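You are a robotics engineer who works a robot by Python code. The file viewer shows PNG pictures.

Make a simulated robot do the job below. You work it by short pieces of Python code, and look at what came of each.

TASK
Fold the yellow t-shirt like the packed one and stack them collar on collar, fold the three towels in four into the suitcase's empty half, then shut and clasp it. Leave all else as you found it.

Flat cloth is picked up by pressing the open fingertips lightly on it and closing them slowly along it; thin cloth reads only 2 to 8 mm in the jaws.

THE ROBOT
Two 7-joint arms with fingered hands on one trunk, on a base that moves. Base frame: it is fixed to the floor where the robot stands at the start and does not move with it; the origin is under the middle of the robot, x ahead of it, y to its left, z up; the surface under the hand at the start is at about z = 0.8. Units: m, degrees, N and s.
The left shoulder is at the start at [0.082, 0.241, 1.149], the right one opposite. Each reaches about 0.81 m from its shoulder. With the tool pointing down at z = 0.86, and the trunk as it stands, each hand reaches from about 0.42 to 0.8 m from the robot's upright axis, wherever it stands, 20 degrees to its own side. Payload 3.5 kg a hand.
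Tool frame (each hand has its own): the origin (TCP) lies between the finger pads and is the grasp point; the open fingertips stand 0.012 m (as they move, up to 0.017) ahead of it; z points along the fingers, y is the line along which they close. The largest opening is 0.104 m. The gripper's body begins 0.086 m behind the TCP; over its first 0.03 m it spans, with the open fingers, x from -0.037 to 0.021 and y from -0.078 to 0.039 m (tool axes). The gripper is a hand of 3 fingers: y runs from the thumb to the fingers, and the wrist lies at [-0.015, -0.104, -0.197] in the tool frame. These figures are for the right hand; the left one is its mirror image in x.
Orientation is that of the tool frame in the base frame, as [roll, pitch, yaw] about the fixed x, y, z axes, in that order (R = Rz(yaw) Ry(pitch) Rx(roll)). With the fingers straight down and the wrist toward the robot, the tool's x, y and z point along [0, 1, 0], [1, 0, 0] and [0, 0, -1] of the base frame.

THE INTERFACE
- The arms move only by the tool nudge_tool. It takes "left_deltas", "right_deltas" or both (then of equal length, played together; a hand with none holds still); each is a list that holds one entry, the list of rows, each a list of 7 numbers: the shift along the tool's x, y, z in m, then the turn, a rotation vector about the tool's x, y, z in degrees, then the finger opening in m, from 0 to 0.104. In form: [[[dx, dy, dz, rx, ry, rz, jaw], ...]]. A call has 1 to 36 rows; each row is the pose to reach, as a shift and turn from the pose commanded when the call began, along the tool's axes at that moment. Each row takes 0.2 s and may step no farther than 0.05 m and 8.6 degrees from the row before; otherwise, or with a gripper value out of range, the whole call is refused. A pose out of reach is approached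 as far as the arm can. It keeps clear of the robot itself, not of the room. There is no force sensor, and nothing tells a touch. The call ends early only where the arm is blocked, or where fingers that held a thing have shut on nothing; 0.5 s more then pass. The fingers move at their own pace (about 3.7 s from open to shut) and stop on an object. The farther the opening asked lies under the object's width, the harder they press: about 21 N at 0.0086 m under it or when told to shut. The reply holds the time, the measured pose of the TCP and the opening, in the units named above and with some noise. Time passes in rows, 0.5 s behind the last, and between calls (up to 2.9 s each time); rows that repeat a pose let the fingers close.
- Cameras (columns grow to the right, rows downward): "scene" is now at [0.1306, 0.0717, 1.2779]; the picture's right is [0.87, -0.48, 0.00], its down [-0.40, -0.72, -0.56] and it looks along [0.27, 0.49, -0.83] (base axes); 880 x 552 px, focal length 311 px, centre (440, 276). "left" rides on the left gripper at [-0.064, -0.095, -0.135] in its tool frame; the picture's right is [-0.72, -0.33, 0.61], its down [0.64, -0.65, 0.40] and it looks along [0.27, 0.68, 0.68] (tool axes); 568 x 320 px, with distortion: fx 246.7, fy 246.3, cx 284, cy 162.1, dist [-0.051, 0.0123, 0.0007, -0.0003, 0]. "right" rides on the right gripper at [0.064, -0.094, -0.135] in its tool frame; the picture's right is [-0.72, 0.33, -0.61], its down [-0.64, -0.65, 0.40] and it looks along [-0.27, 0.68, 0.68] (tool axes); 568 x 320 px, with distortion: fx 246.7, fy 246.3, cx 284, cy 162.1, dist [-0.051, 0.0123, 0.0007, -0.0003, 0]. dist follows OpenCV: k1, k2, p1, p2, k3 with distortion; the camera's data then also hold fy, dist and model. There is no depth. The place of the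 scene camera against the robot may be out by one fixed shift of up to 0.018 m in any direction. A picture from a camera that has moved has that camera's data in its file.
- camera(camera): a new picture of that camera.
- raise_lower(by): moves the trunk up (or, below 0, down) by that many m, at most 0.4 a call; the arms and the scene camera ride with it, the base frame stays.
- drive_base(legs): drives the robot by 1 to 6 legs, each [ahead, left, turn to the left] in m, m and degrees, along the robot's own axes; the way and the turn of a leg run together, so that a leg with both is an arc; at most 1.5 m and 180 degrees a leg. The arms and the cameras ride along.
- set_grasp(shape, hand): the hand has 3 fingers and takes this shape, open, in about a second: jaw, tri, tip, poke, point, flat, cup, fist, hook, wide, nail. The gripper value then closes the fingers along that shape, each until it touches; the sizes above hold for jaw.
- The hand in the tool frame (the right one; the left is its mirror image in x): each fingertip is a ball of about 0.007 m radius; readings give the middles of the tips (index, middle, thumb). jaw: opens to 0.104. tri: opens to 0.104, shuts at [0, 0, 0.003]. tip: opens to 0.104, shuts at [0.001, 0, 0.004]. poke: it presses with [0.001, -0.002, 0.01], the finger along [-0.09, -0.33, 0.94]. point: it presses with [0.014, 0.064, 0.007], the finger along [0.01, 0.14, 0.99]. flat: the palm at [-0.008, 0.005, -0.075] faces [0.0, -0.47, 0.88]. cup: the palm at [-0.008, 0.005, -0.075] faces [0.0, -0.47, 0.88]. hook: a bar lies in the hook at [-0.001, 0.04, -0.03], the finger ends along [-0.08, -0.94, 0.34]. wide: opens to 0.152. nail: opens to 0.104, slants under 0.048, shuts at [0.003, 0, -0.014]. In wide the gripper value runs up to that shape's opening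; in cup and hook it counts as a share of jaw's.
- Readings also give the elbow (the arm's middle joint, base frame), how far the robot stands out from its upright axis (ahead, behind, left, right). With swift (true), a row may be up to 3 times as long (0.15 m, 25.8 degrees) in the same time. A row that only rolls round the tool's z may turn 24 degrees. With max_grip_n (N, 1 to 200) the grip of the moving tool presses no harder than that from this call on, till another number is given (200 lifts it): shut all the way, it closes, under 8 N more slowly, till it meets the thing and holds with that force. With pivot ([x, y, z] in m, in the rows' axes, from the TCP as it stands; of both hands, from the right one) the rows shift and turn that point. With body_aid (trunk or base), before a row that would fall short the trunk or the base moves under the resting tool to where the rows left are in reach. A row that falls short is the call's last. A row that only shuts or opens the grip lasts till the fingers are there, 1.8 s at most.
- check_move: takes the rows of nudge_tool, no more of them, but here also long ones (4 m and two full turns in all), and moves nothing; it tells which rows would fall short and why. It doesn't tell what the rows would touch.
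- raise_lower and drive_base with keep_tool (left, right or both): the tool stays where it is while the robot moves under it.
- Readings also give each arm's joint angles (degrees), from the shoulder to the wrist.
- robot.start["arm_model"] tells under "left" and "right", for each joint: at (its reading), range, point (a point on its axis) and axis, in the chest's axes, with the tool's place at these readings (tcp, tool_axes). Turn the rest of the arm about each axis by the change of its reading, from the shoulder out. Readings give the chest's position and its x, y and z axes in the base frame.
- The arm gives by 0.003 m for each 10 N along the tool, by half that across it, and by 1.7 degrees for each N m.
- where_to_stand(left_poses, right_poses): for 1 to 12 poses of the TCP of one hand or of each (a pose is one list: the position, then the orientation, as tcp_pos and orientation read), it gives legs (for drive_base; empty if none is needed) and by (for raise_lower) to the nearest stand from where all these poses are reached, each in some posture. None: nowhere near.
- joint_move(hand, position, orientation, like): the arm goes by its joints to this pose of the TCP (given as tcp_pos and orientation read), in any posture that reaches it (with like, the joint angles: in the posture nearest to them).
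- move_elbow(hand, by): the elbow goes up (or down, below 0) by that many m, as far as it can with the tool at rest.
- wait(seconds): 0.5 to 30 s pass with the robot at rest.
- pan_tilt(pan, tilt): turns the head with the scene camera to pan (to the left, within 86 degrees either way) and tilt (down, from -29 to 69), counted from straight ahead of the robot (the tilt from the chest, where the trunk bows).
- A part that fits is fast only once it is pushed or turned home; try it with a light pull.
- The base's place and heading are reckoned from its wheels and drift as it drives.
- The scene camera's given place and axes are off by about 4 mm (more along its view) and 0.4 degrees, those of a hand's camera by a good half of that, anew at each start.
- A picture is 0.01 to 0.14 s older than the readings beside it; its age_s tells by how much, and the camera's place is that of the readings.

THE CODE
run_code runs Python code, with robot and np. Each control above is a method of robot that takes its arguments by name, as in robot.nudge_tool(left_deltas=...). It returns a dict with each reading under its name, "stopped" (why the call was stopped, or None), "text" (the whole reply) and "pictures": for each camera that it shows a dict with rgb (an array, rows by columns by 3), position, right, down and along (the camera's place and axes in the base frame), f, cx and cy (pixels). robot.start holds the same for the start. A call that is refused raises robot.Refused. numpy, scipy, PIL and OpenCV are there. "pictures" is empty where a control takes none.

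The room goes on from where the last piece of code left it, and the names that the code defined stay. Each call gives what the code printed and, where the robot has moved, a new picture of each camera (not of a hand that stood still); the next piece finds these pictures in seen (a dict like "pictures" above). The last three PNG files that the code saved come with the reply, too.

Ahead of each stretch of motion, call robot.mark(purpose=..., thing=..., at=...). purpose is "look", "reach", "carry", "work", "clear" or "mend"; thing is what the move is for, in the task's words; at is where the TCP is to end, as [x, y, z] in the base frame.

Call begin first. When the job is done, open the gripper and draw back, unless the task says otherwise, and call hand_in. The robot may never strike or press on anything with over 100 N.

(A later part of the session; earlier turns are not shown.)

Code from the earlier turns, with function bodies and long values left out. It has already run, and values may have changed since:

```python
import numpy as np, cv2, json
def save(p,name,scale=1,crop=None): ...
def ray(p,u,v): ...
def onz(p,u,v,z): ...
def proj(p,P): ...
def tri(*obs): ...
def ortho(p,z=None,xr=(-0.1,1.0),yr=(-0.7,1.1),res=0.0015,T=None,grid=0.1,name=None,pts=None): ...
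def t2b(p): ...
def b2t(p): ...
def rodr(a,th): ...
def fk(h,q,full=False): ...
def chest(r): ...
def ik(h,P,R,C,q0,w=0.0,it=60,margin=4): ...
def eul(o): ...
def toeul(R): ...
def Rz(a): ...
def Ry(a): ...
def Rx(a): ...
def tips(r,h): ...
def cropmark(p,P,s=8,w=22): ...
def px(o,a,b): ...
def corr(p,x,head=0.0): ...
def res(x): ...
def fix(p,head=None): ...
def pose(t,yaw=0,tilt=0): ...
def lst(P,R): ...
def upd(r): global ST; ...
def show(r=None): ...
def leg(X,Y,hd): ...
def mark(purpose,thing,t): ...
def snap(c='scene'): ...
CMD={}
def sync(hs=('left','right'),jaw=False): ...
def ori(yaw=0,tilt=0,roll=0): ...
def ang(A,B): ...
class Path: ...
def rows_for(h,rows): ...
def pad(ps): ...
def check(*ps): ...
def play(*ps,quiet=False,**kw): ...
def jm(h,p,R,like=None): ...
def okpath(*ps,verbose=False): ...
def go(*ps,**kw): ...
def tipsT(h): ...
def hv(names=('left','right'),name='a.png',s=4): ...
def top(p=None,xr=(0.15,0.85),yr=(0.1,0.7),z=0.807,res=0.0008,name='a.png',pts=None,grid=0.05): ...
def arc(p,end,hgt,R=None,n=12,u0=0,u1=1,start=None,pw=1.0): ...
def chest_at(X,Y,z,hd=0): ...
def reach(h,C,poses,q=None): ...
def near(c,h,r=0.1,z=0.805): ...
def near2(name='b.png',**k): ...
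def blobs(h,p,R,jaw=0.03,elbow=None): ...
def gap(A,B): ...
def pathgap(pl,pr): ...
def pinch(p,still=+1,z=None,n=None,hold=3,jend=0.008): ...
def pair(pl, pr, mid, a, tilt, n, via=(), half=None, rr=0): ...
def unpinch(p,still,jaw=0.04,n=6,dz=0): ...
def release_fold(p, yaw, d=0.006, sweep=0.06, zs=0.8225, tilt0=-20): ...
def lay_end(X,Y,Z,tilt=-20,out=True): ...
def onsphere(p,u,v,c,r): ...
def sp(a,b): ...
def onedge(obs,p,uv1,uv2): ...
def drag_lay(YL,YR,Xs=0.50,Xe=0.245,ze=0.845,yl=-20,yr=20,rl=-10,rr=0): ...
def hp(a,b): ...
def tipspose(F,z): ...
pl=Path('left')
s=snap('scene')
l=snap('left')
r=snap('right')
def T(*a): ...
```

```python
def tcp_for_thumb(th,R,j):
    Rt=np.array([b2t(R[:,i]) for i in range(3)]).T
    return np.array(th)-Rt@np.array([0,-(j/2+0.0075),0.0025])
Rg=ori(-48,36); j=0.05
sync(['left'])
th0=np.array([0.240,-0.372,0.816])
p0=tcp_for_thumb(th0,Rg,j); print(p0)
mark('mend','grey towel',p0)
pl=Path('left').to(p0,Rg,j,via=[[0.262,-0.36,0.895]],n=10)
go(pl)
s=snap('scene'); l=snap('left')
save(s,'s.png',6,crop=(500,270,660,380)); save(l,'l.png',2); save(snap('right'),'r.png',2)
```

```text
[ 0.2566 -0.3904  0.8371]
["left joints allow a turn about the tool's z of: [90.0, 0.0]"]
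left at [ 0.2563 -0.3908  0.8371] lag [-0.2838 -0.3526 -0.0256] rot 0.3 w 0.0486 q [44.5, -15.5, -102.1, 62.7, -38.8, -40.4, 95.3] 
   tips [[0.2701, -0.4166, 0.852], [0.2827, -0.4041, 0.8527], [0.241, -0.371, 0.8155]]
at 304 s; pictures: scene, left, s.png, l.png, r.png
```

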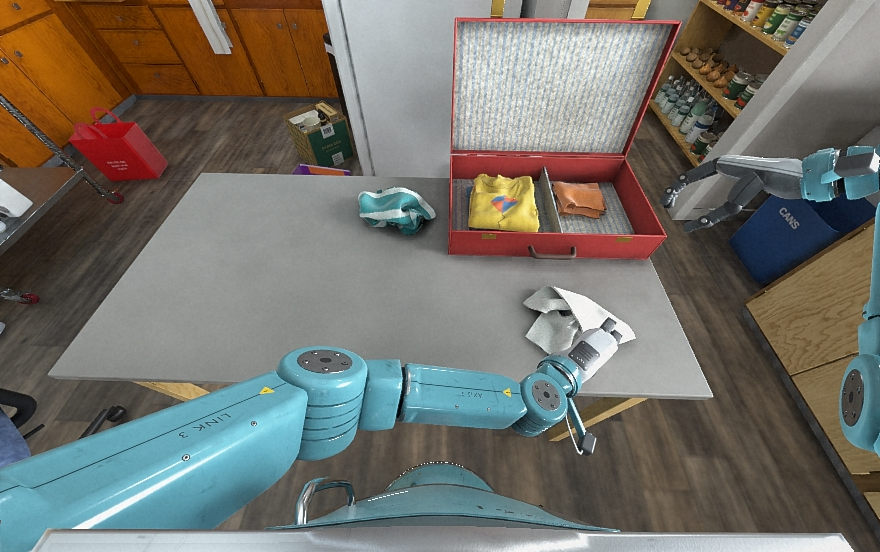

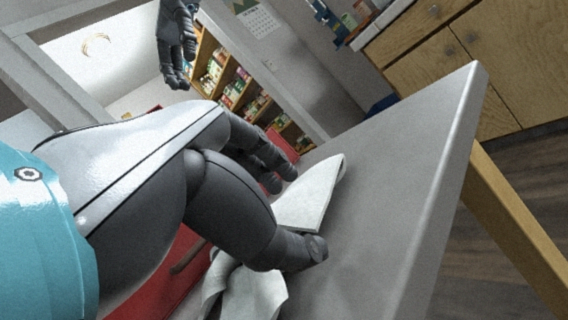

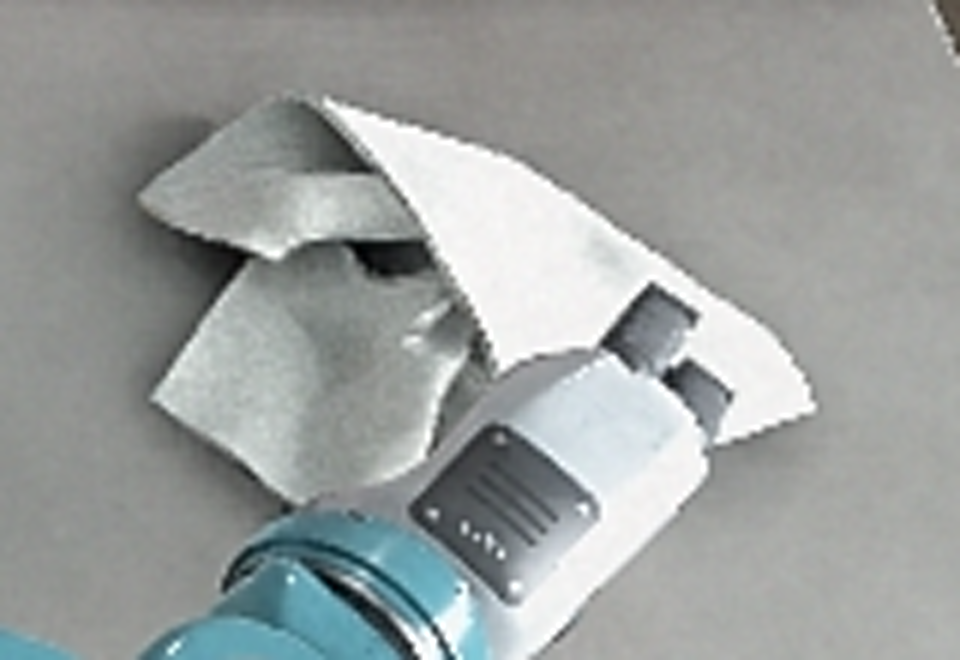

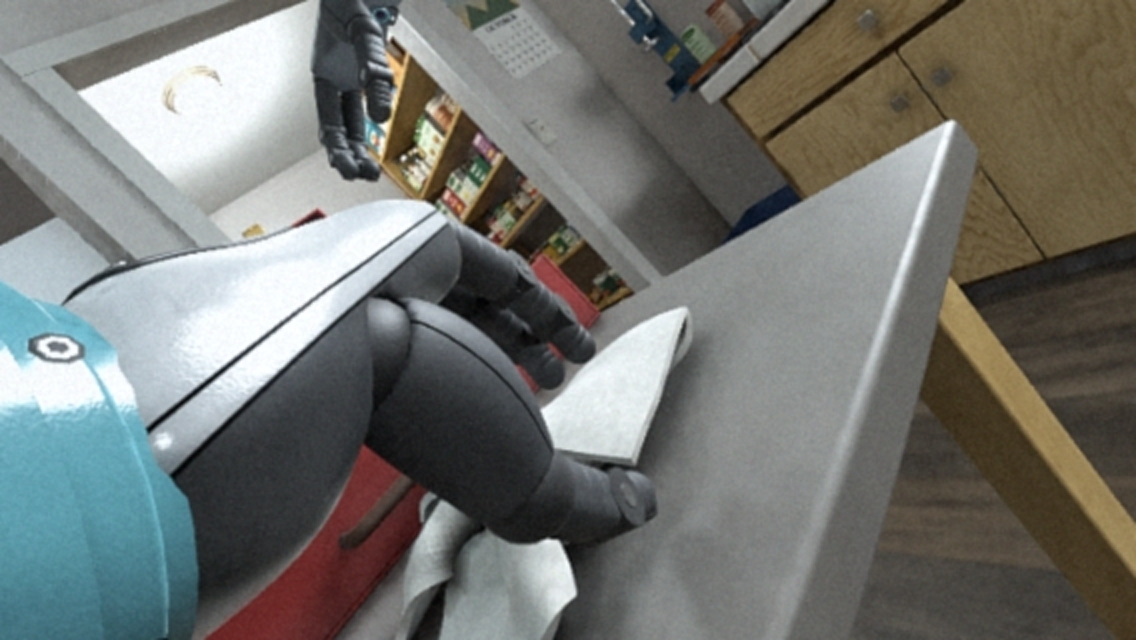

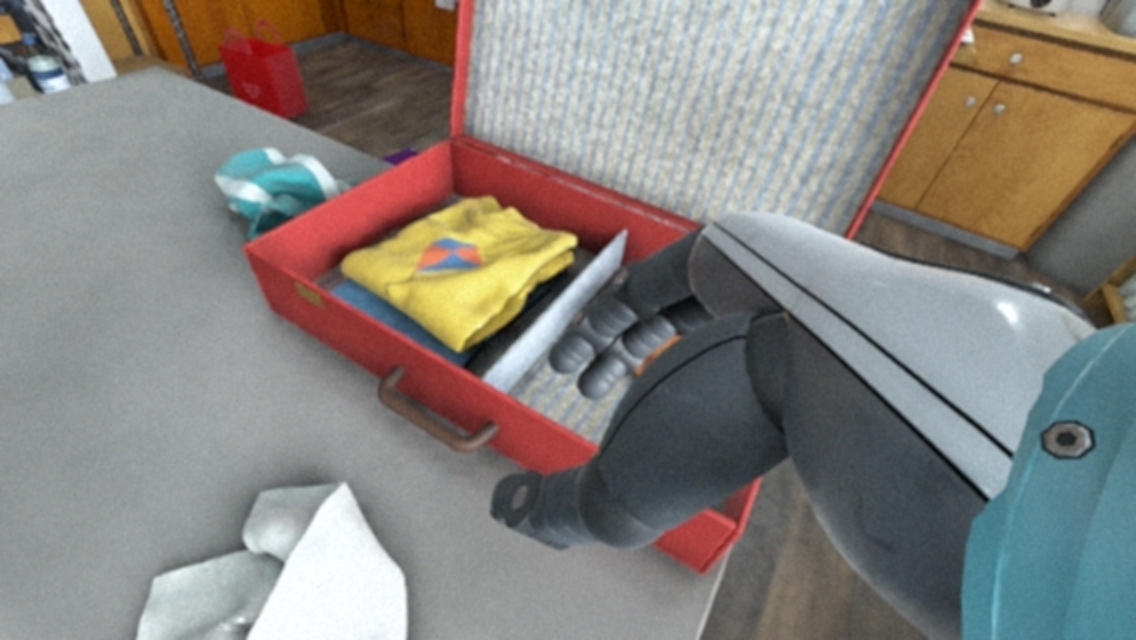

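```python
th=np.array([0.265,-0.399,0.8108])
mark('reach','grey towel',tcp_for_thumb(th,Rg,j))
pl=Path('left').to(tcp_for_thumb(th,Rg,j),Rg,j,via=[tcp_for_thumb([0.245,-0.378,0.8108],Rg,j),tcp_for_thumb([0.255,-0.388,0.8104],Rg,j)],n=5)
go(pl)
l=snap('left'); save(l,'l.png',4,crop=(220,120,400,300))
```

```text
5 rows: left hand would fall short: row 1, 2, 3, 4, 5 (row 1: the arm would meet the robot's body; short by 0.005 m and 0.0 degrees; the last pose is in reach with the trunk moved by -0.1 m; with body_aid the robot looks for a place from which the rows are in reach)
Traceback (most recent call last):
  File "code99", line 4, in <module>
    go(pl)
    ~~^^^^
  File "code16", line 10, in go
    if not okpath(*ps): raise RuntimeError('not played')
                        ^^^^^^^^^^^^^^^^^^^^^^^^^^^^^^^^
RuntimeError: not played
at 304 s; pictures: scene
```

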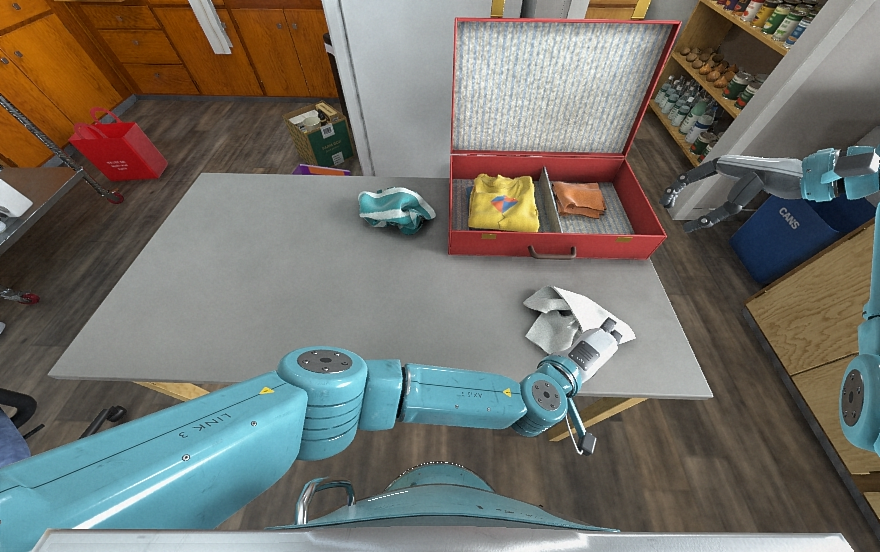

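```python
for yw,tl in ((-55,36),(-60,36),(-60,33),(-65,36)):
    Rg=ori(yw,tl)
    pl=Path('left').to(tcp_for_thumb([0.245,-0.374,0.8112],Rg,j),Rg,j,n=3).to(tcp_for_thumb(th,Rg,j),Rg,j,n=4)
    print(yw,tl,okpath(pl))
```

```text
7 rows: left hand would fall short: row 5, 6, 7 (row 5: the arm would meet the robot's body; short by 0.01 m and 0.0 degrees; the last pose is in reach with the trunk moved by -0.05 m; with body_aid the robot looks for a place from which the rows are in reach)
-55 36 False
7 rows: left hand would fall short: row 6, 7 (row 6: the arm would meet the robot's body; short by 0.01 m and 0.0 degrees; the last pose is in reach with the trunk moved by -0.05 m; with body_aid the robot looks for a place from which the rows are in reach)
-60 36 False
7 rows: left hand would fall short: row 6, 7 (row 6: the arm would meet the robot's body; short by 0.01 m and 0.0 degrees; the last pose is in reach with the trunk moved by -0.05 m; with body_aid the robot looks for a place from which the rows are in reach)
-60 33 False
7 rows: left hand would fall short: row 6, 7 (row 6: the arm would meet the robot's body; short by 0.01 m and 0.0 degrees; the last pose is in reach with the trunk moved by -0.05 m; with body_aid the robot looks for a place from which the rows are in reach)
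-65 36 False
at 304 s; pictures: scene
```

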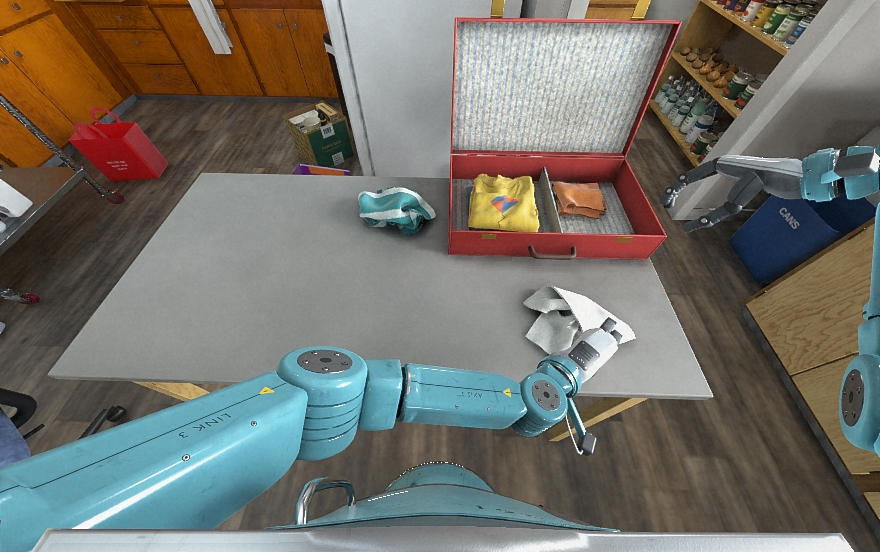

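```python
Rg=ori(-56,36)
mark('reach','grey towel',tcp_for_thumb(th,Rg,j))
r=robot.raise_lower(by=-0.06,keep_tool='both'); upd(r); show(); sync()
pl=Path('left').to(tcp_for_thumb([0.245,-0.376,0.8112],Rg,j),Rg,j,n=3).to(tcp_for_thumb(th,Rg,j),Rg,j,n=4)
go(pl)
l=snap('left'); save(l,'l.png',4,crop=(220,120,400,300))
```

```text
left t [ 0.2564 -0.3905  0.8376] o [144.2, 0.0, 64.9] w 0.0486 q [50.7, -12.6, -99.6, 78.7, -27.5, -49.6, 82.6]
right t [ 0.419  -0.4998  1.0318] o [179.9, -34.7, 123.2] w 0.045 q [45.0, 44.7, 8.2, 79.6, 77.0, -95.2, 1.5]
t= 305.8 base [-0.1077 -0.0989] 23.1 chest [-0.0621 -0.1026  1.1999] pitch 7.6 [-0.292, 0.462] [0.6, 0.24, 0.3, 0.59]
["left joints allow a turn about the tool's z of: [60.0, 0.0]"]
left at [ 0.2792 -0.4193  0.8317] lag [ 0.2761  0.2334 -0.2256] rot 0.2 w 0.0488 q [49.9, -16.0, -93.0, 67.0, -26.1, -32.4, 76.2] 
   tips [[0.2894, -0.4467, 0.8467], [0.3035, -0.4359, 0.8474], [0.2655, -0.3982, 0.8102]]
at 308 s; pictures: scene, left, l.png
```

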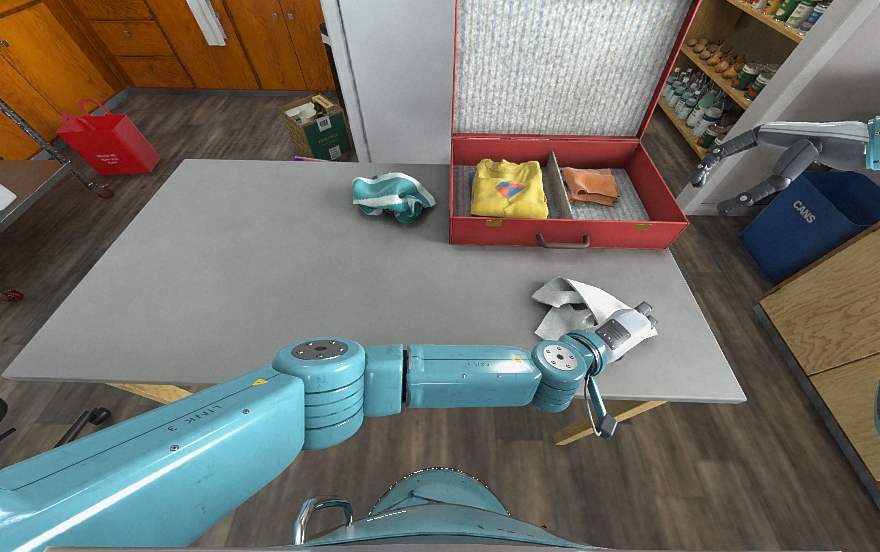

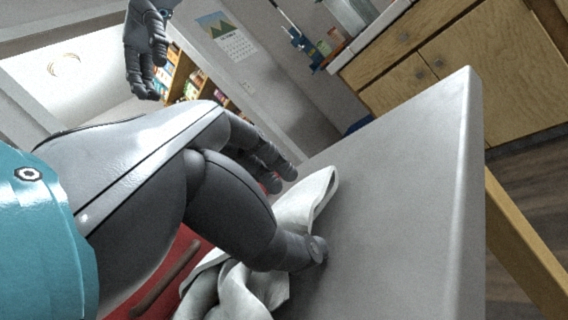

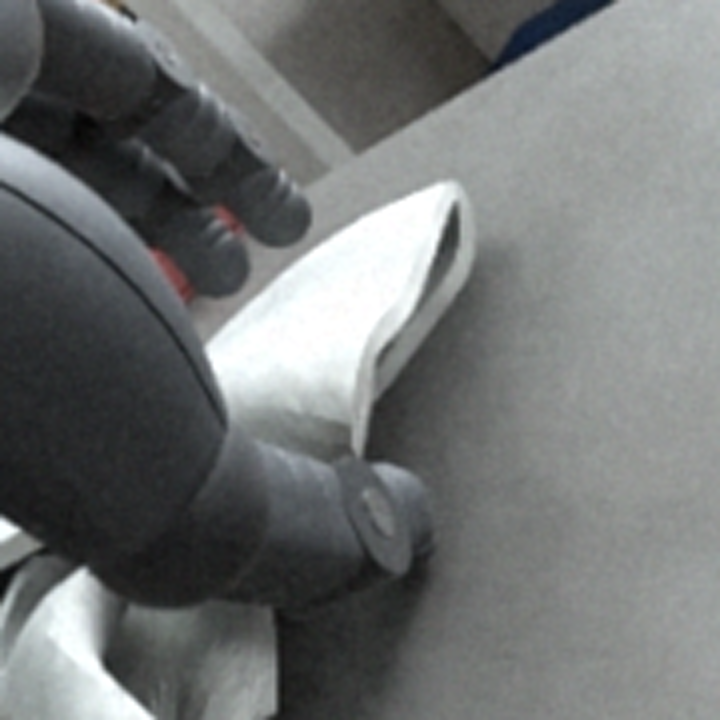

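```python
pl=Path('left'); p0,R0,j0=pl.last
yv=b2t(R0[:,1])
js=[0.044,0.038,0.032,0.026,0.020,0.014,0.0,0.0]; eff=[0.044,0.038,0.032,0.026,0.020,0.014,0.009,0.006]
for jj,e in zip(js,eff): pl.add(p0-0.45*yv*(j0-e)/2,R0,jj)
pl.hold(3)
go(pl)
l=snap('left'); save(l,'l.png',4,crop=(220,120,400,300))
```

```text
["left joints allow a turn about the tool's z of: [70.0, 0.0]"]
left at [ 0.2752 -0.4132  0.826 ] lag [ 0.7525 -0.2421 -0.1065] rot 0.2 w 0.0 q [48.7, -14.7, -93.0, 68.4, -27.4, -32.5, 76.4] 
   tips [[0.272, -0.4199, 0.8242], [0.2863, -0.4109, 0.8229], [0.2709, -0.4056, 0.814]]
at 311 s; pictures: scene, left, l.png
```

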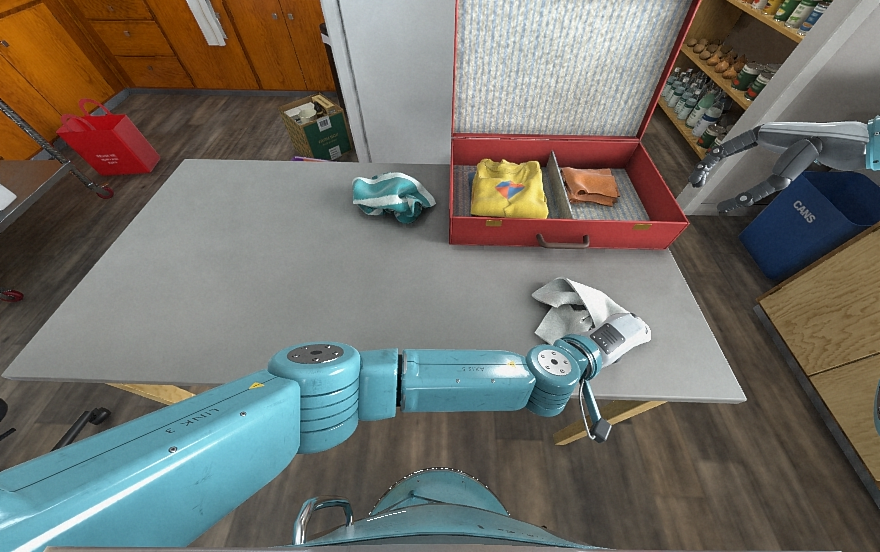

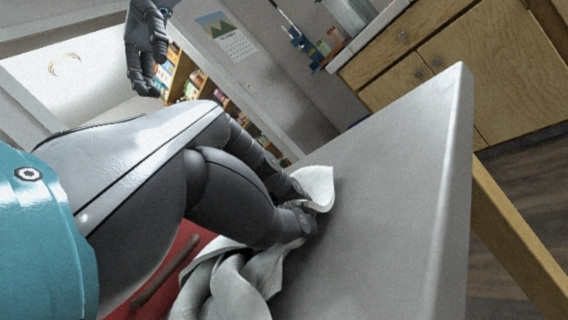

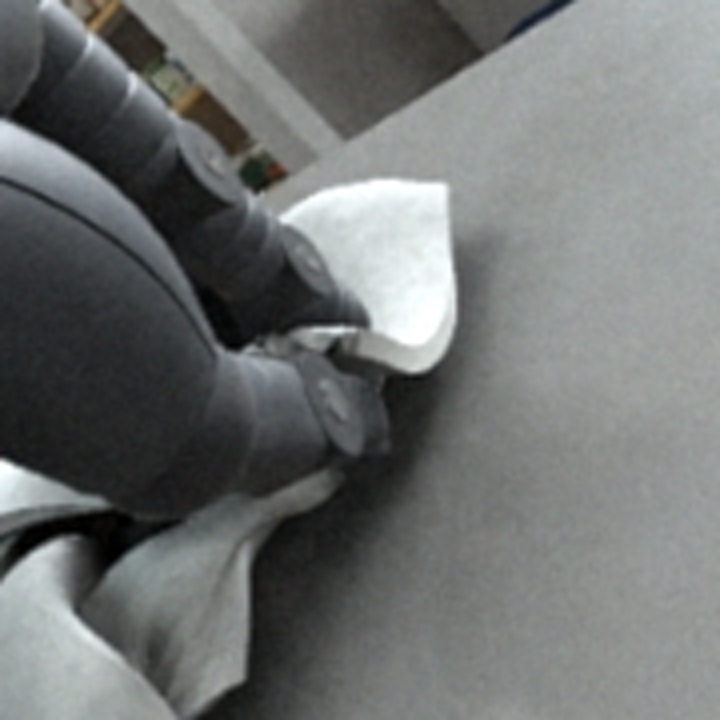

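```python
mark('carry','grey towel',[0.36,-0.06,1.10])
pl=Path('left')
pl.to([0.36,-0.06,1.10],ori(-28,33),via=[[0.282,-0.408,0.87],[0.31,-0.35,0.99],[0.34,-0.20,1.08]],n=20)
go(pl)
s=snap('scene'); save(snap('right'),'r.png',2); save(snap('left'),'l.png',2)
```

```text
["left joints allow a turn about the tool's z of: [250.0, -40.0]"]
left at [ 0.3588 -0.0587  1.0988] lag [-1.2481  1.3455 -1.2   ] rot 0.2 w 0.0 q [77.5, 40.0, -66.1, 140.1, 24.2, -77.6, 64.8] 
   tips [[0.3587, -0.0666, 1.0959], [0.3673, -0.0513, 1.0955], [0.3526, -0.0533, 1.0905]]
at 316 s; pictures: scene, left, r.png, l.png
```

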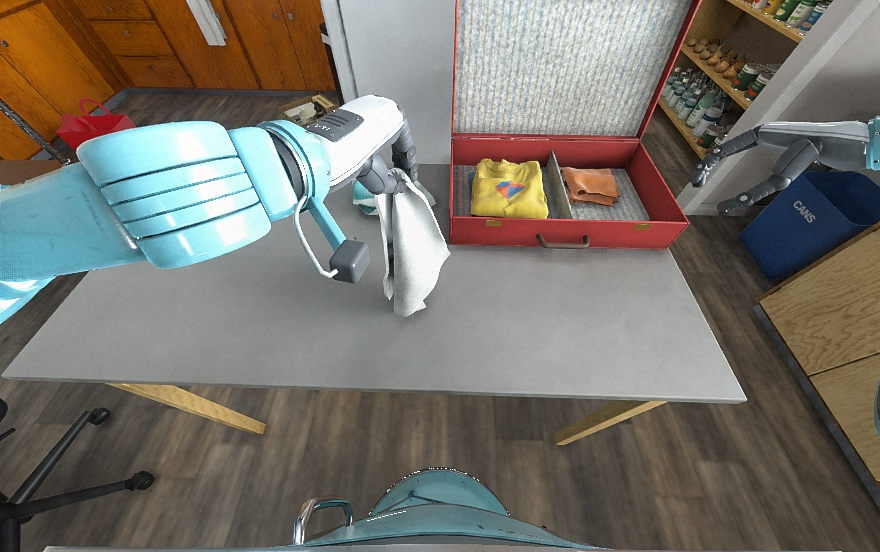

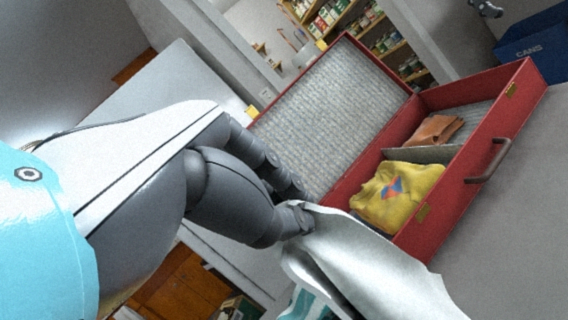

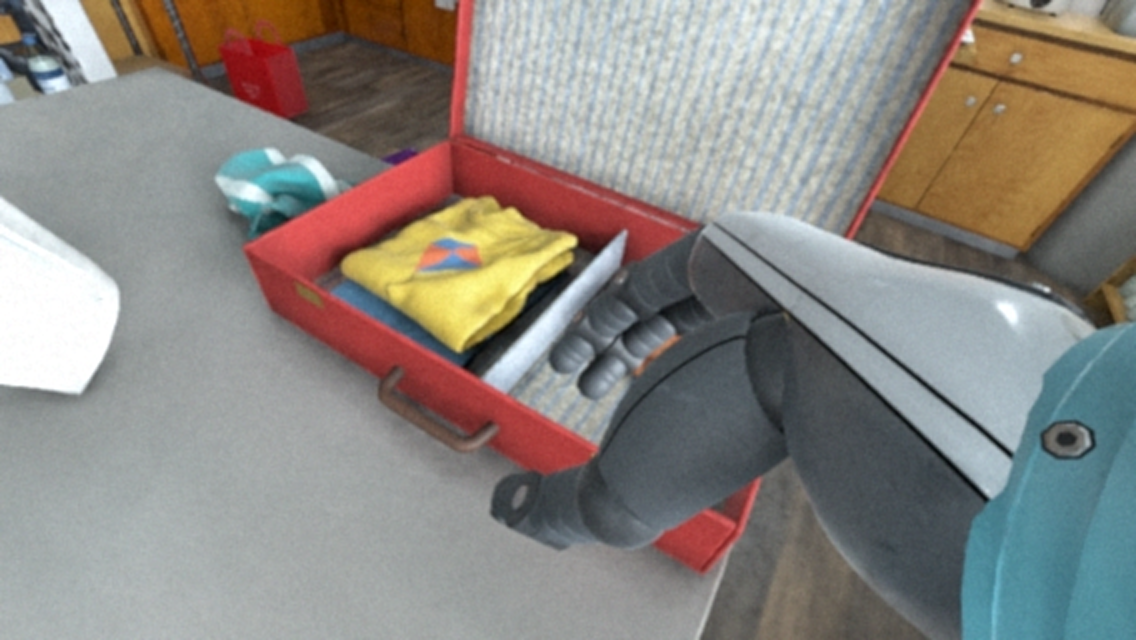

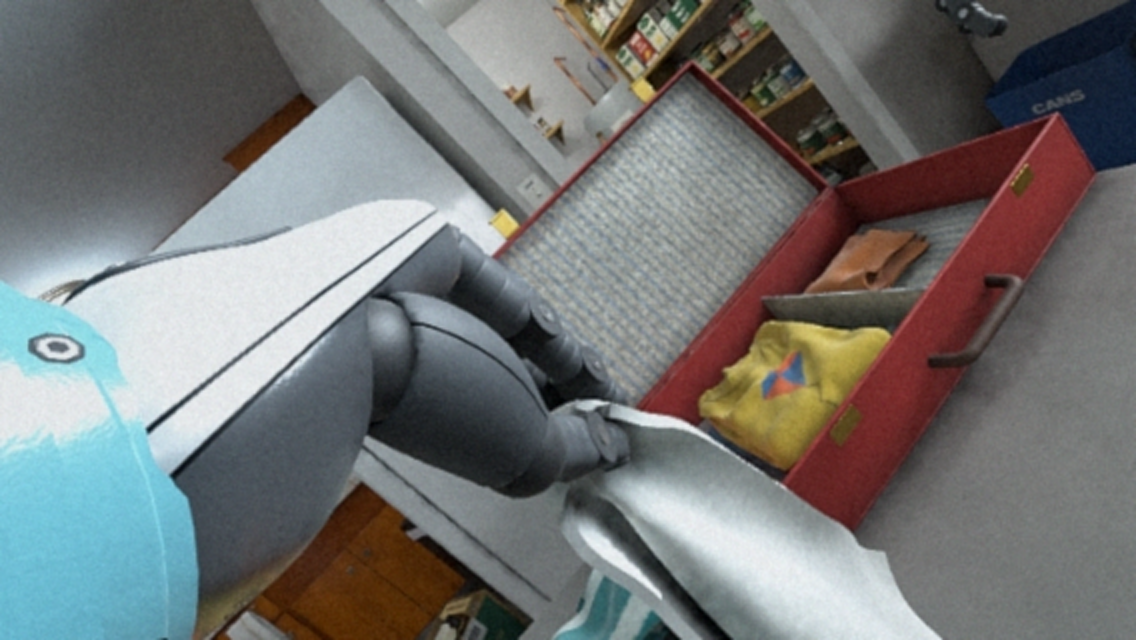

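```python
mark('carry','grey towel',[0.36,-0.06,1.16])
r=robot.raise_lower(by=0.06); upd(r); show(); sync()
s=snap('scene'); save(s,'s.png',3,crop=(300,120,560,360)); save(snap('right'),'r.png',2)
```

```text
left t [ 0.3596 -0.0588  1.1575] o [147.1, 0.1, 85.1] w 0.0 q [54.7, 28.5, -44.7, 136.7, 22.0, -82.8, 43.2]
right t [ 0.4201 -0.4996  1.0905] o [-179.9, -34.8, 123.1] w 0.045 q [46.6, 45.8, 2.6, 74.8, 78.4, -92.5, 0.3]
t= 317.6 base [-0.1076 -0.0988] 23.1 chest [-0.077  -0.1026  1.2578] pitch 5.2 [-0.352, 0.402] [0.6, 0.24, 0.44, 0.59]
at 318 s; pictures: scene, right, left, s.png, r.png
```

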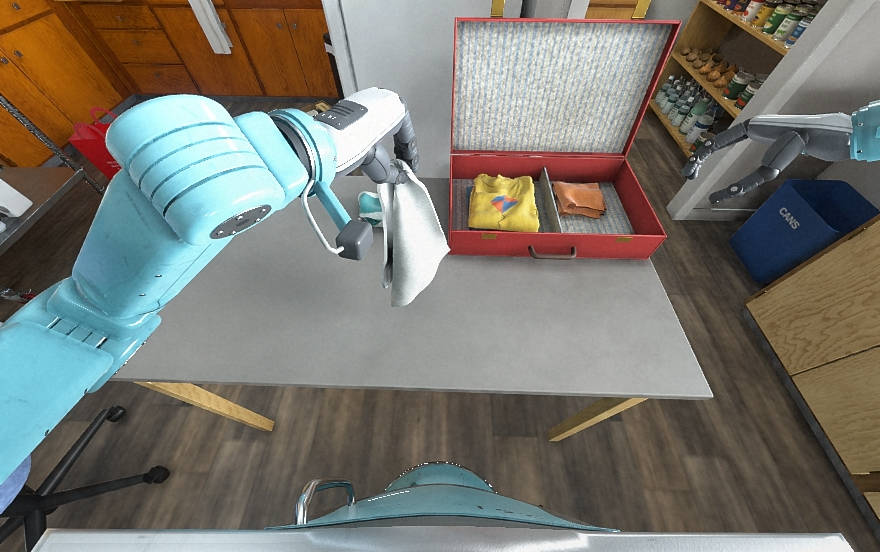

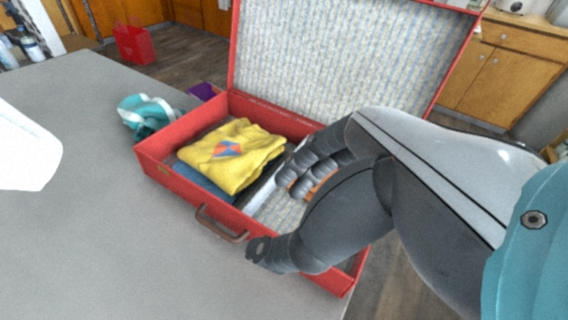

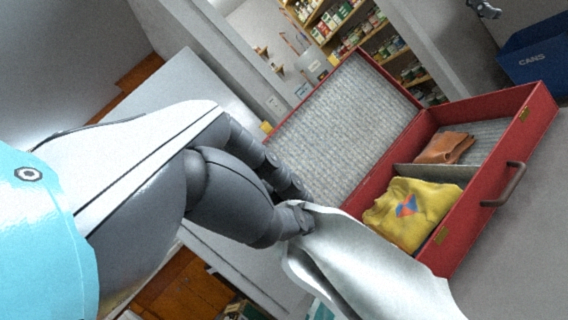

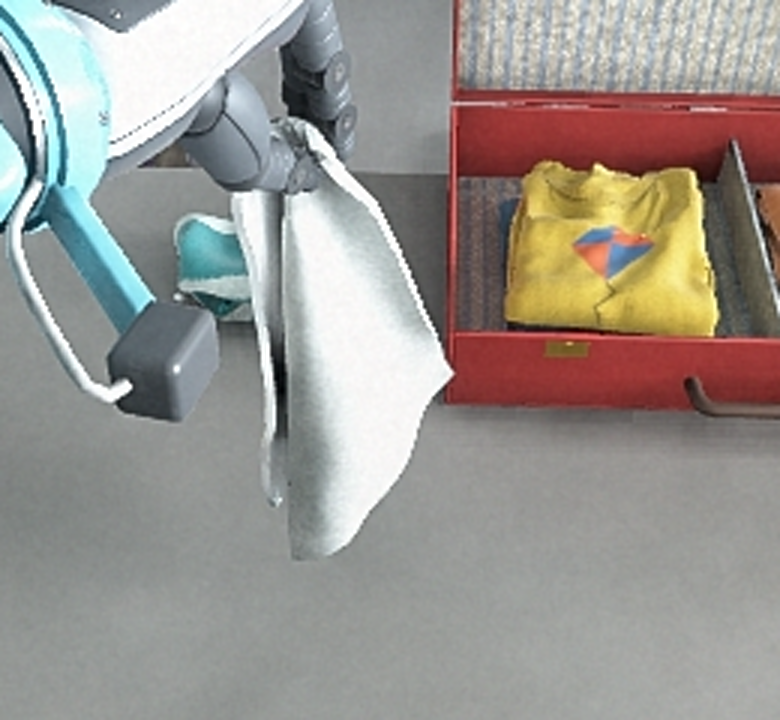

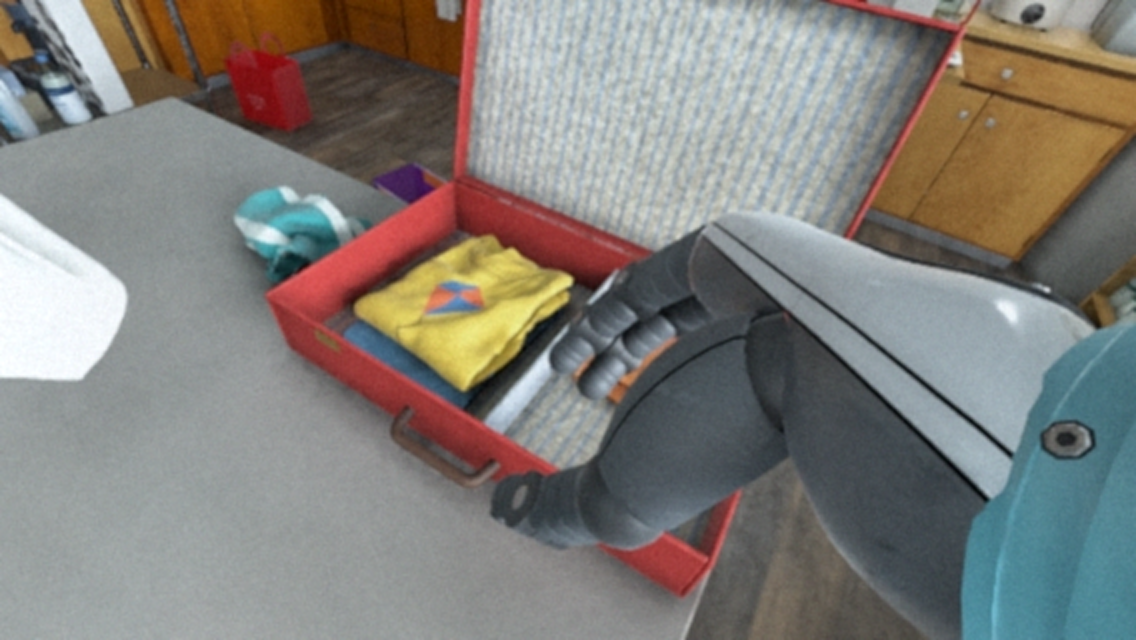

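```python
s=snap('scene'); l=snap('left'); r=snap('right')
save(l,'l.png',4,crop=(380,220,500,320)); save(r,'r.png',5,crop=(0,80,100,210)); save(s,'s.png',6,crop=(370,150,470,320))
c=T((s,451,244.5),(l,447,278.5)); print(c, np.linalg.norm(c[0]-CMD['left'][0]))
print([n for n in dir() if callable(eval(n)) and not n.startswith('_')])
```

```text
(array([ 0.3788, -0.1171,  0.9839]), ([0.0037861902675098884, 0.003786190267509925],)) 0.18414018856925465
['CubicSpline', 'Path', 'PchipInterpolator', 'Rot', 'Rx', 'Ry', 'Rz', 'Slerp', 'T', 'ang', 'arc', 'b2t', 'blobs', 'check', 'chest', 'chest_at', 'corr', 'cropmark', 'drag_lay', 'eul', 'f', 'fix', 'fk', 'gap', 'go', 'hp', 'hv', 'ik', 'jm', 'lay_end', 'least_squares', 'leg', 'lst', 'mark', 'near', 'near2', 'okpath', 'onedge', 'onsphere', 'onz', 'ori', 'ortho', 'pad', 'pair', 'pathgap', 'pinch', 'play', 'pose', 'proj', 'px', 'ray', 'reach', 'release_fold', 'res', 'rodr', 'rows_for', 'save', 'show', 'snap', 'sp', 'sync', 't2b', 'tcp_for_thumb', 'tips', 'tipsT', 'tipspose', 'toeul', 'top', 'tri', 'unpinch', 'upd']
at 321 s; pictures: l.png, r.png, s.png
```

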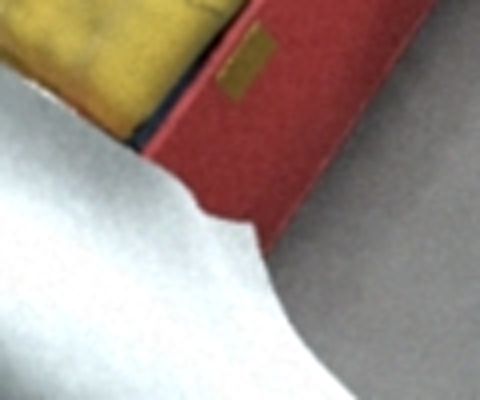

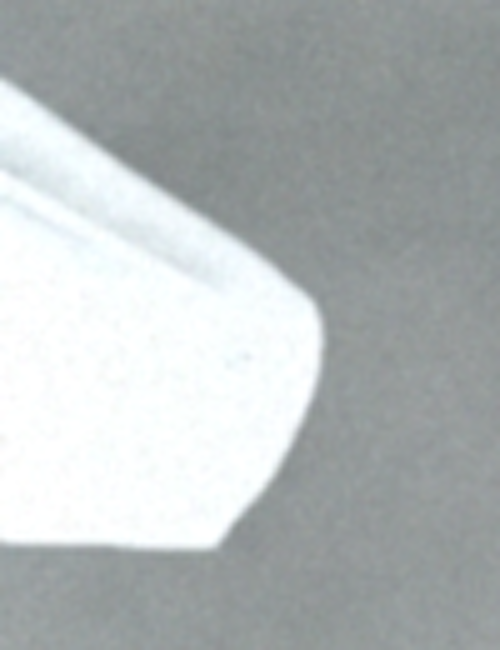

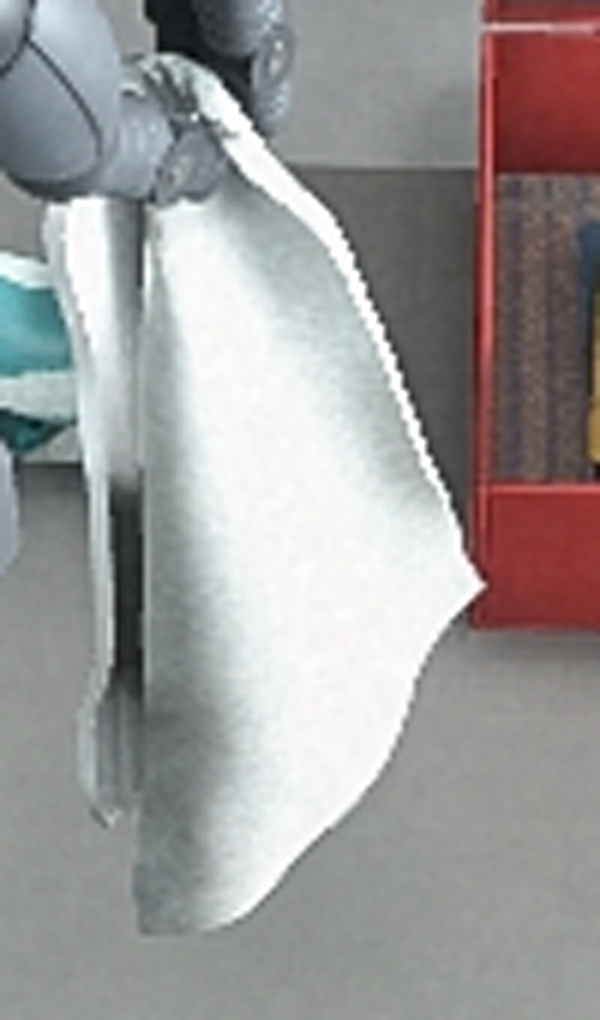

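```python
c=T((s,450.5,247.2),(l,442.8,275),(r,43.2,189)); print(c, np.linalg.norm(c[0]-CMD['left'][0]))
print(T((s,450.5,247.2),(r,43.2,189)))
print(T((s,450.5,247.2),(l,442.8,275)))
# edge points
for uv in [(441,222),(430,195),(425,186)]:
    print(uv,[np.round(x,3) for x in [b2t(onz(s,*uv,z)) for z in (1.0,1.05,1.1)]])
```

```text
(array([ 0.3878, -0.1292,  0.9455]), ([0.020174208910790668, 0.01782487520128464, 0.037382710403283705],)) 0.22516550663847668
(array([ 0.3807, -0.1301,  0.9399]), ([0.028656575639879504, 0.028656575639879386],))
(array([ 0.3819, -0.1177,  0.9799]), ([0.0007927442714649047, 0.0007927442714649886],))
(441, 222) [array([ 0.422, -0.101,  1.   ]), array([ 0.372, -0.101,  1.05 ]), array([ 0.321, -0.101,  1.1  ])]
(430, 195) [array([ 0.493, -0.08 ,  1.   ]), array([ 0.434, -0.082,  1.05 ]), array([ 0.374, -0.085,  1.1  ])]
(425, 186) [array([ 0.519, -0.069,  1.   ]), array([ 0.457, -0.073,  1.05 ]), array([ 0.394, -0.077,  1.1  ])]
at 321 s; pictures: none, as the robot has not moved
```

```python
mark('reach','grey towel',[0.40,-0.225,0.975])
pr=Path('right').to([0.40,-0.225,0.975],ori(0,0,72),0.045,via=[[0.41,-0.37,1.03]],n=12)
pl=Path('left').hold(12); print(pathgap(pl,pr))
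go(pr)
s=snap('scene'); r=snap('right'); save(r,'r.png',2); save(s,'s.png',4,crop=(360,150,560,330))
```

```text
(0.225, 11)
["right joints allow a turn about the tool's z of: [160.0, -90.0]"]
right at [ 0.3997 -0.2258  0.9748] lag [-0.2554 -0.8423 -0.2   ] rot 0.5 w 0.045 q [14.8, 12.7, 1.7, 96.6, 74.5, -59.6, 17.7] 
   tips [[0.4298, -0.2206, 0.9802], [0.4288, -0.2257, 0.963], [0.3691, -0.2235, 0.9736]]
at 324 s; pictures: scene, right, r.png, s.png
```

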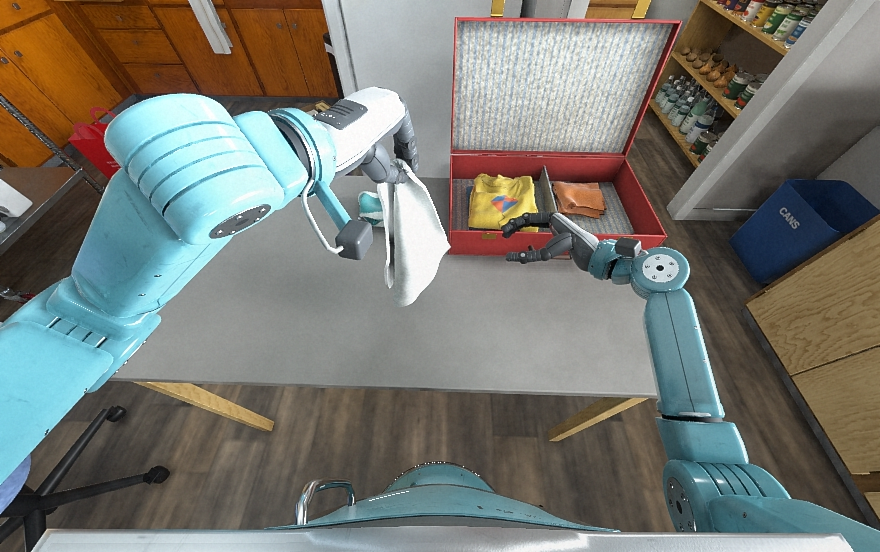

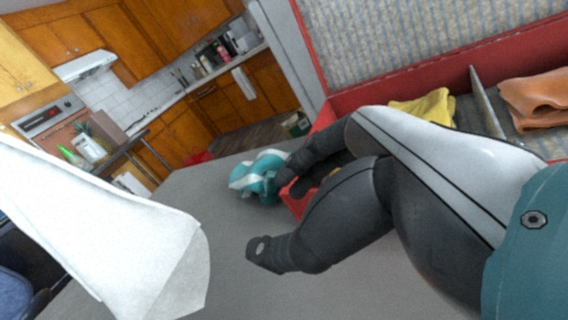

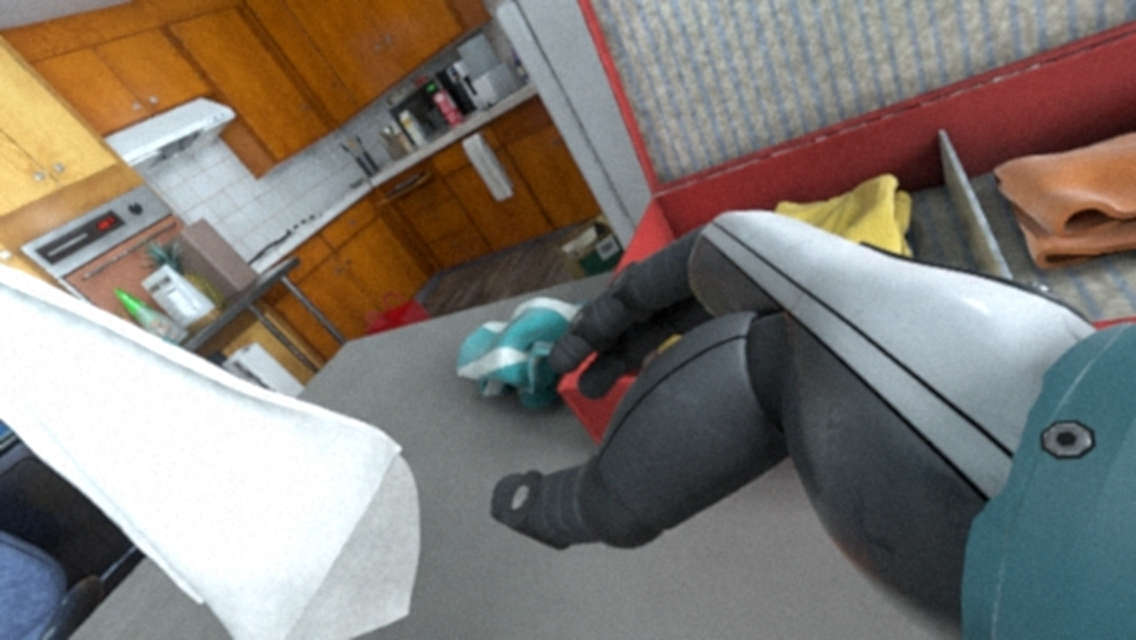

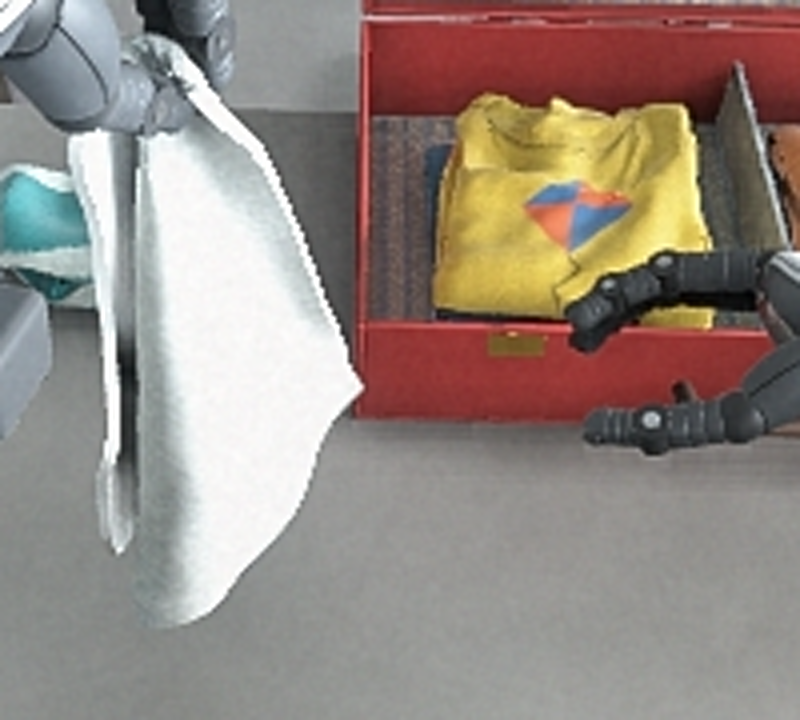

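```python
c=T((s,450.4,246.6),(r,200,224)); print(c, np.linalg.norm(c[0]-CMD['left'][0]))
def match(pa,pts_a,pb,poly_b):
    out=[]
    pb_=np.array(poly_b,float); t=np.linspace(0,len(pb_)-1,200); P=np.c_[np.interp(t,range(len(pb_)),pb_[:,0]),np.interp(t,range(len(pb_)),pb_[:,1])]
    for a in pts_a:
        rs=[tri((pa,*a),(pb,*b)) for b in P]; i=int(np.argmin([x[1][0] for x in rs])); out.append((np.round(b2t(rs[i][0]),3),round(rs[i][1][0],4)))
    return out
print('upper edge',match(r,[(185,213),(150,200),(100,178),(50,152)],s,[(450,246),(446,234),(438,212),(427,187),(415,176)]))
print('lower edge',match(r,[(190,238),(175,265),(160,293),(145,317)],s,[(450,247),(443,254),(438,265),(433,280),(422,291),(413,304),(402,307)]))
```

```text
(array([ 0.4035, -0.1184,  0.9575]), ([0.0018631128209588117, 0.001863112820958816],)) 0.2132702524082641
upper edge [(array([ 0.405, -0.112,  0.976]), 0.0), (array([ 0.394, -0.107,  1.009]), 0.0), (array([ 0.382, -0.099,  1.05 ]), 0.0001), (array([ 0.376, -0.09 ,  1.086]), 0.0)]
lower edge [(array([ 0.392, -0.109,  0.954]), 0.0001), (array([ 0.368, -0.095,  0.943]), 0.0001), (array([ 0.342, -0.087,  0.935]), 0.0002), (array([ 0.322, -0.065,  0.922]), 0.0)]
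at 324 s; pictures: none, as the robot has not moved
```

```python
mark('work','grey towel',[0.38,-0.04,1.165])
pl=Path('left').to([0.38,-0.04,1.165],ori(-68,33),n=8).hold(2)
pr=Path('right').to([0.395,-0.215,0.975],ori(14,0,72),0.045,n=8).hold(2)
print(pathgap(pl,pr)); go(pl,pr)
s=snap('scene'); r=snap('right'); save(r,'r.png',2); save(s,'s.png',4,crop=(360,150,560,330))
```

```text
(0.226, 0)
["left joints allow a turn about the tool's z of: [170.0, -160.0]", "right joints allow a turn about the tool's z of: [140.0, -60.0]"]
left at [ 0.3794 -0.0404  1.1664] lag [-0.6251 -0.3805  1.4   ] rot 0.2 w 0.0 q [59.4, 40.3, -38.0, 110.5, 89.3, -54.4, -16.4] 
   tips [[0.3743, -0.0464, 1.1635], [0.3907, -0.0403, 1.1632], [0.3782, -0.0323, 1.1581]]
right at [ 0.3948 -0.2159  0.9753] lag [-0.2491 -0.8848  0.3   ] rot 0.3 w 0.045 q [23.7, 14.8, -1.3, 84.2, 84.6, -70.5, 7.8] 
   tips [[0.4227, -0.2036, 0.9807], [0.4229, -0.2086, 0.9635], [0.3645, -0.221, 0.9741]]
at 326 s; pictures: scene, right, left, r.png, s.png
```

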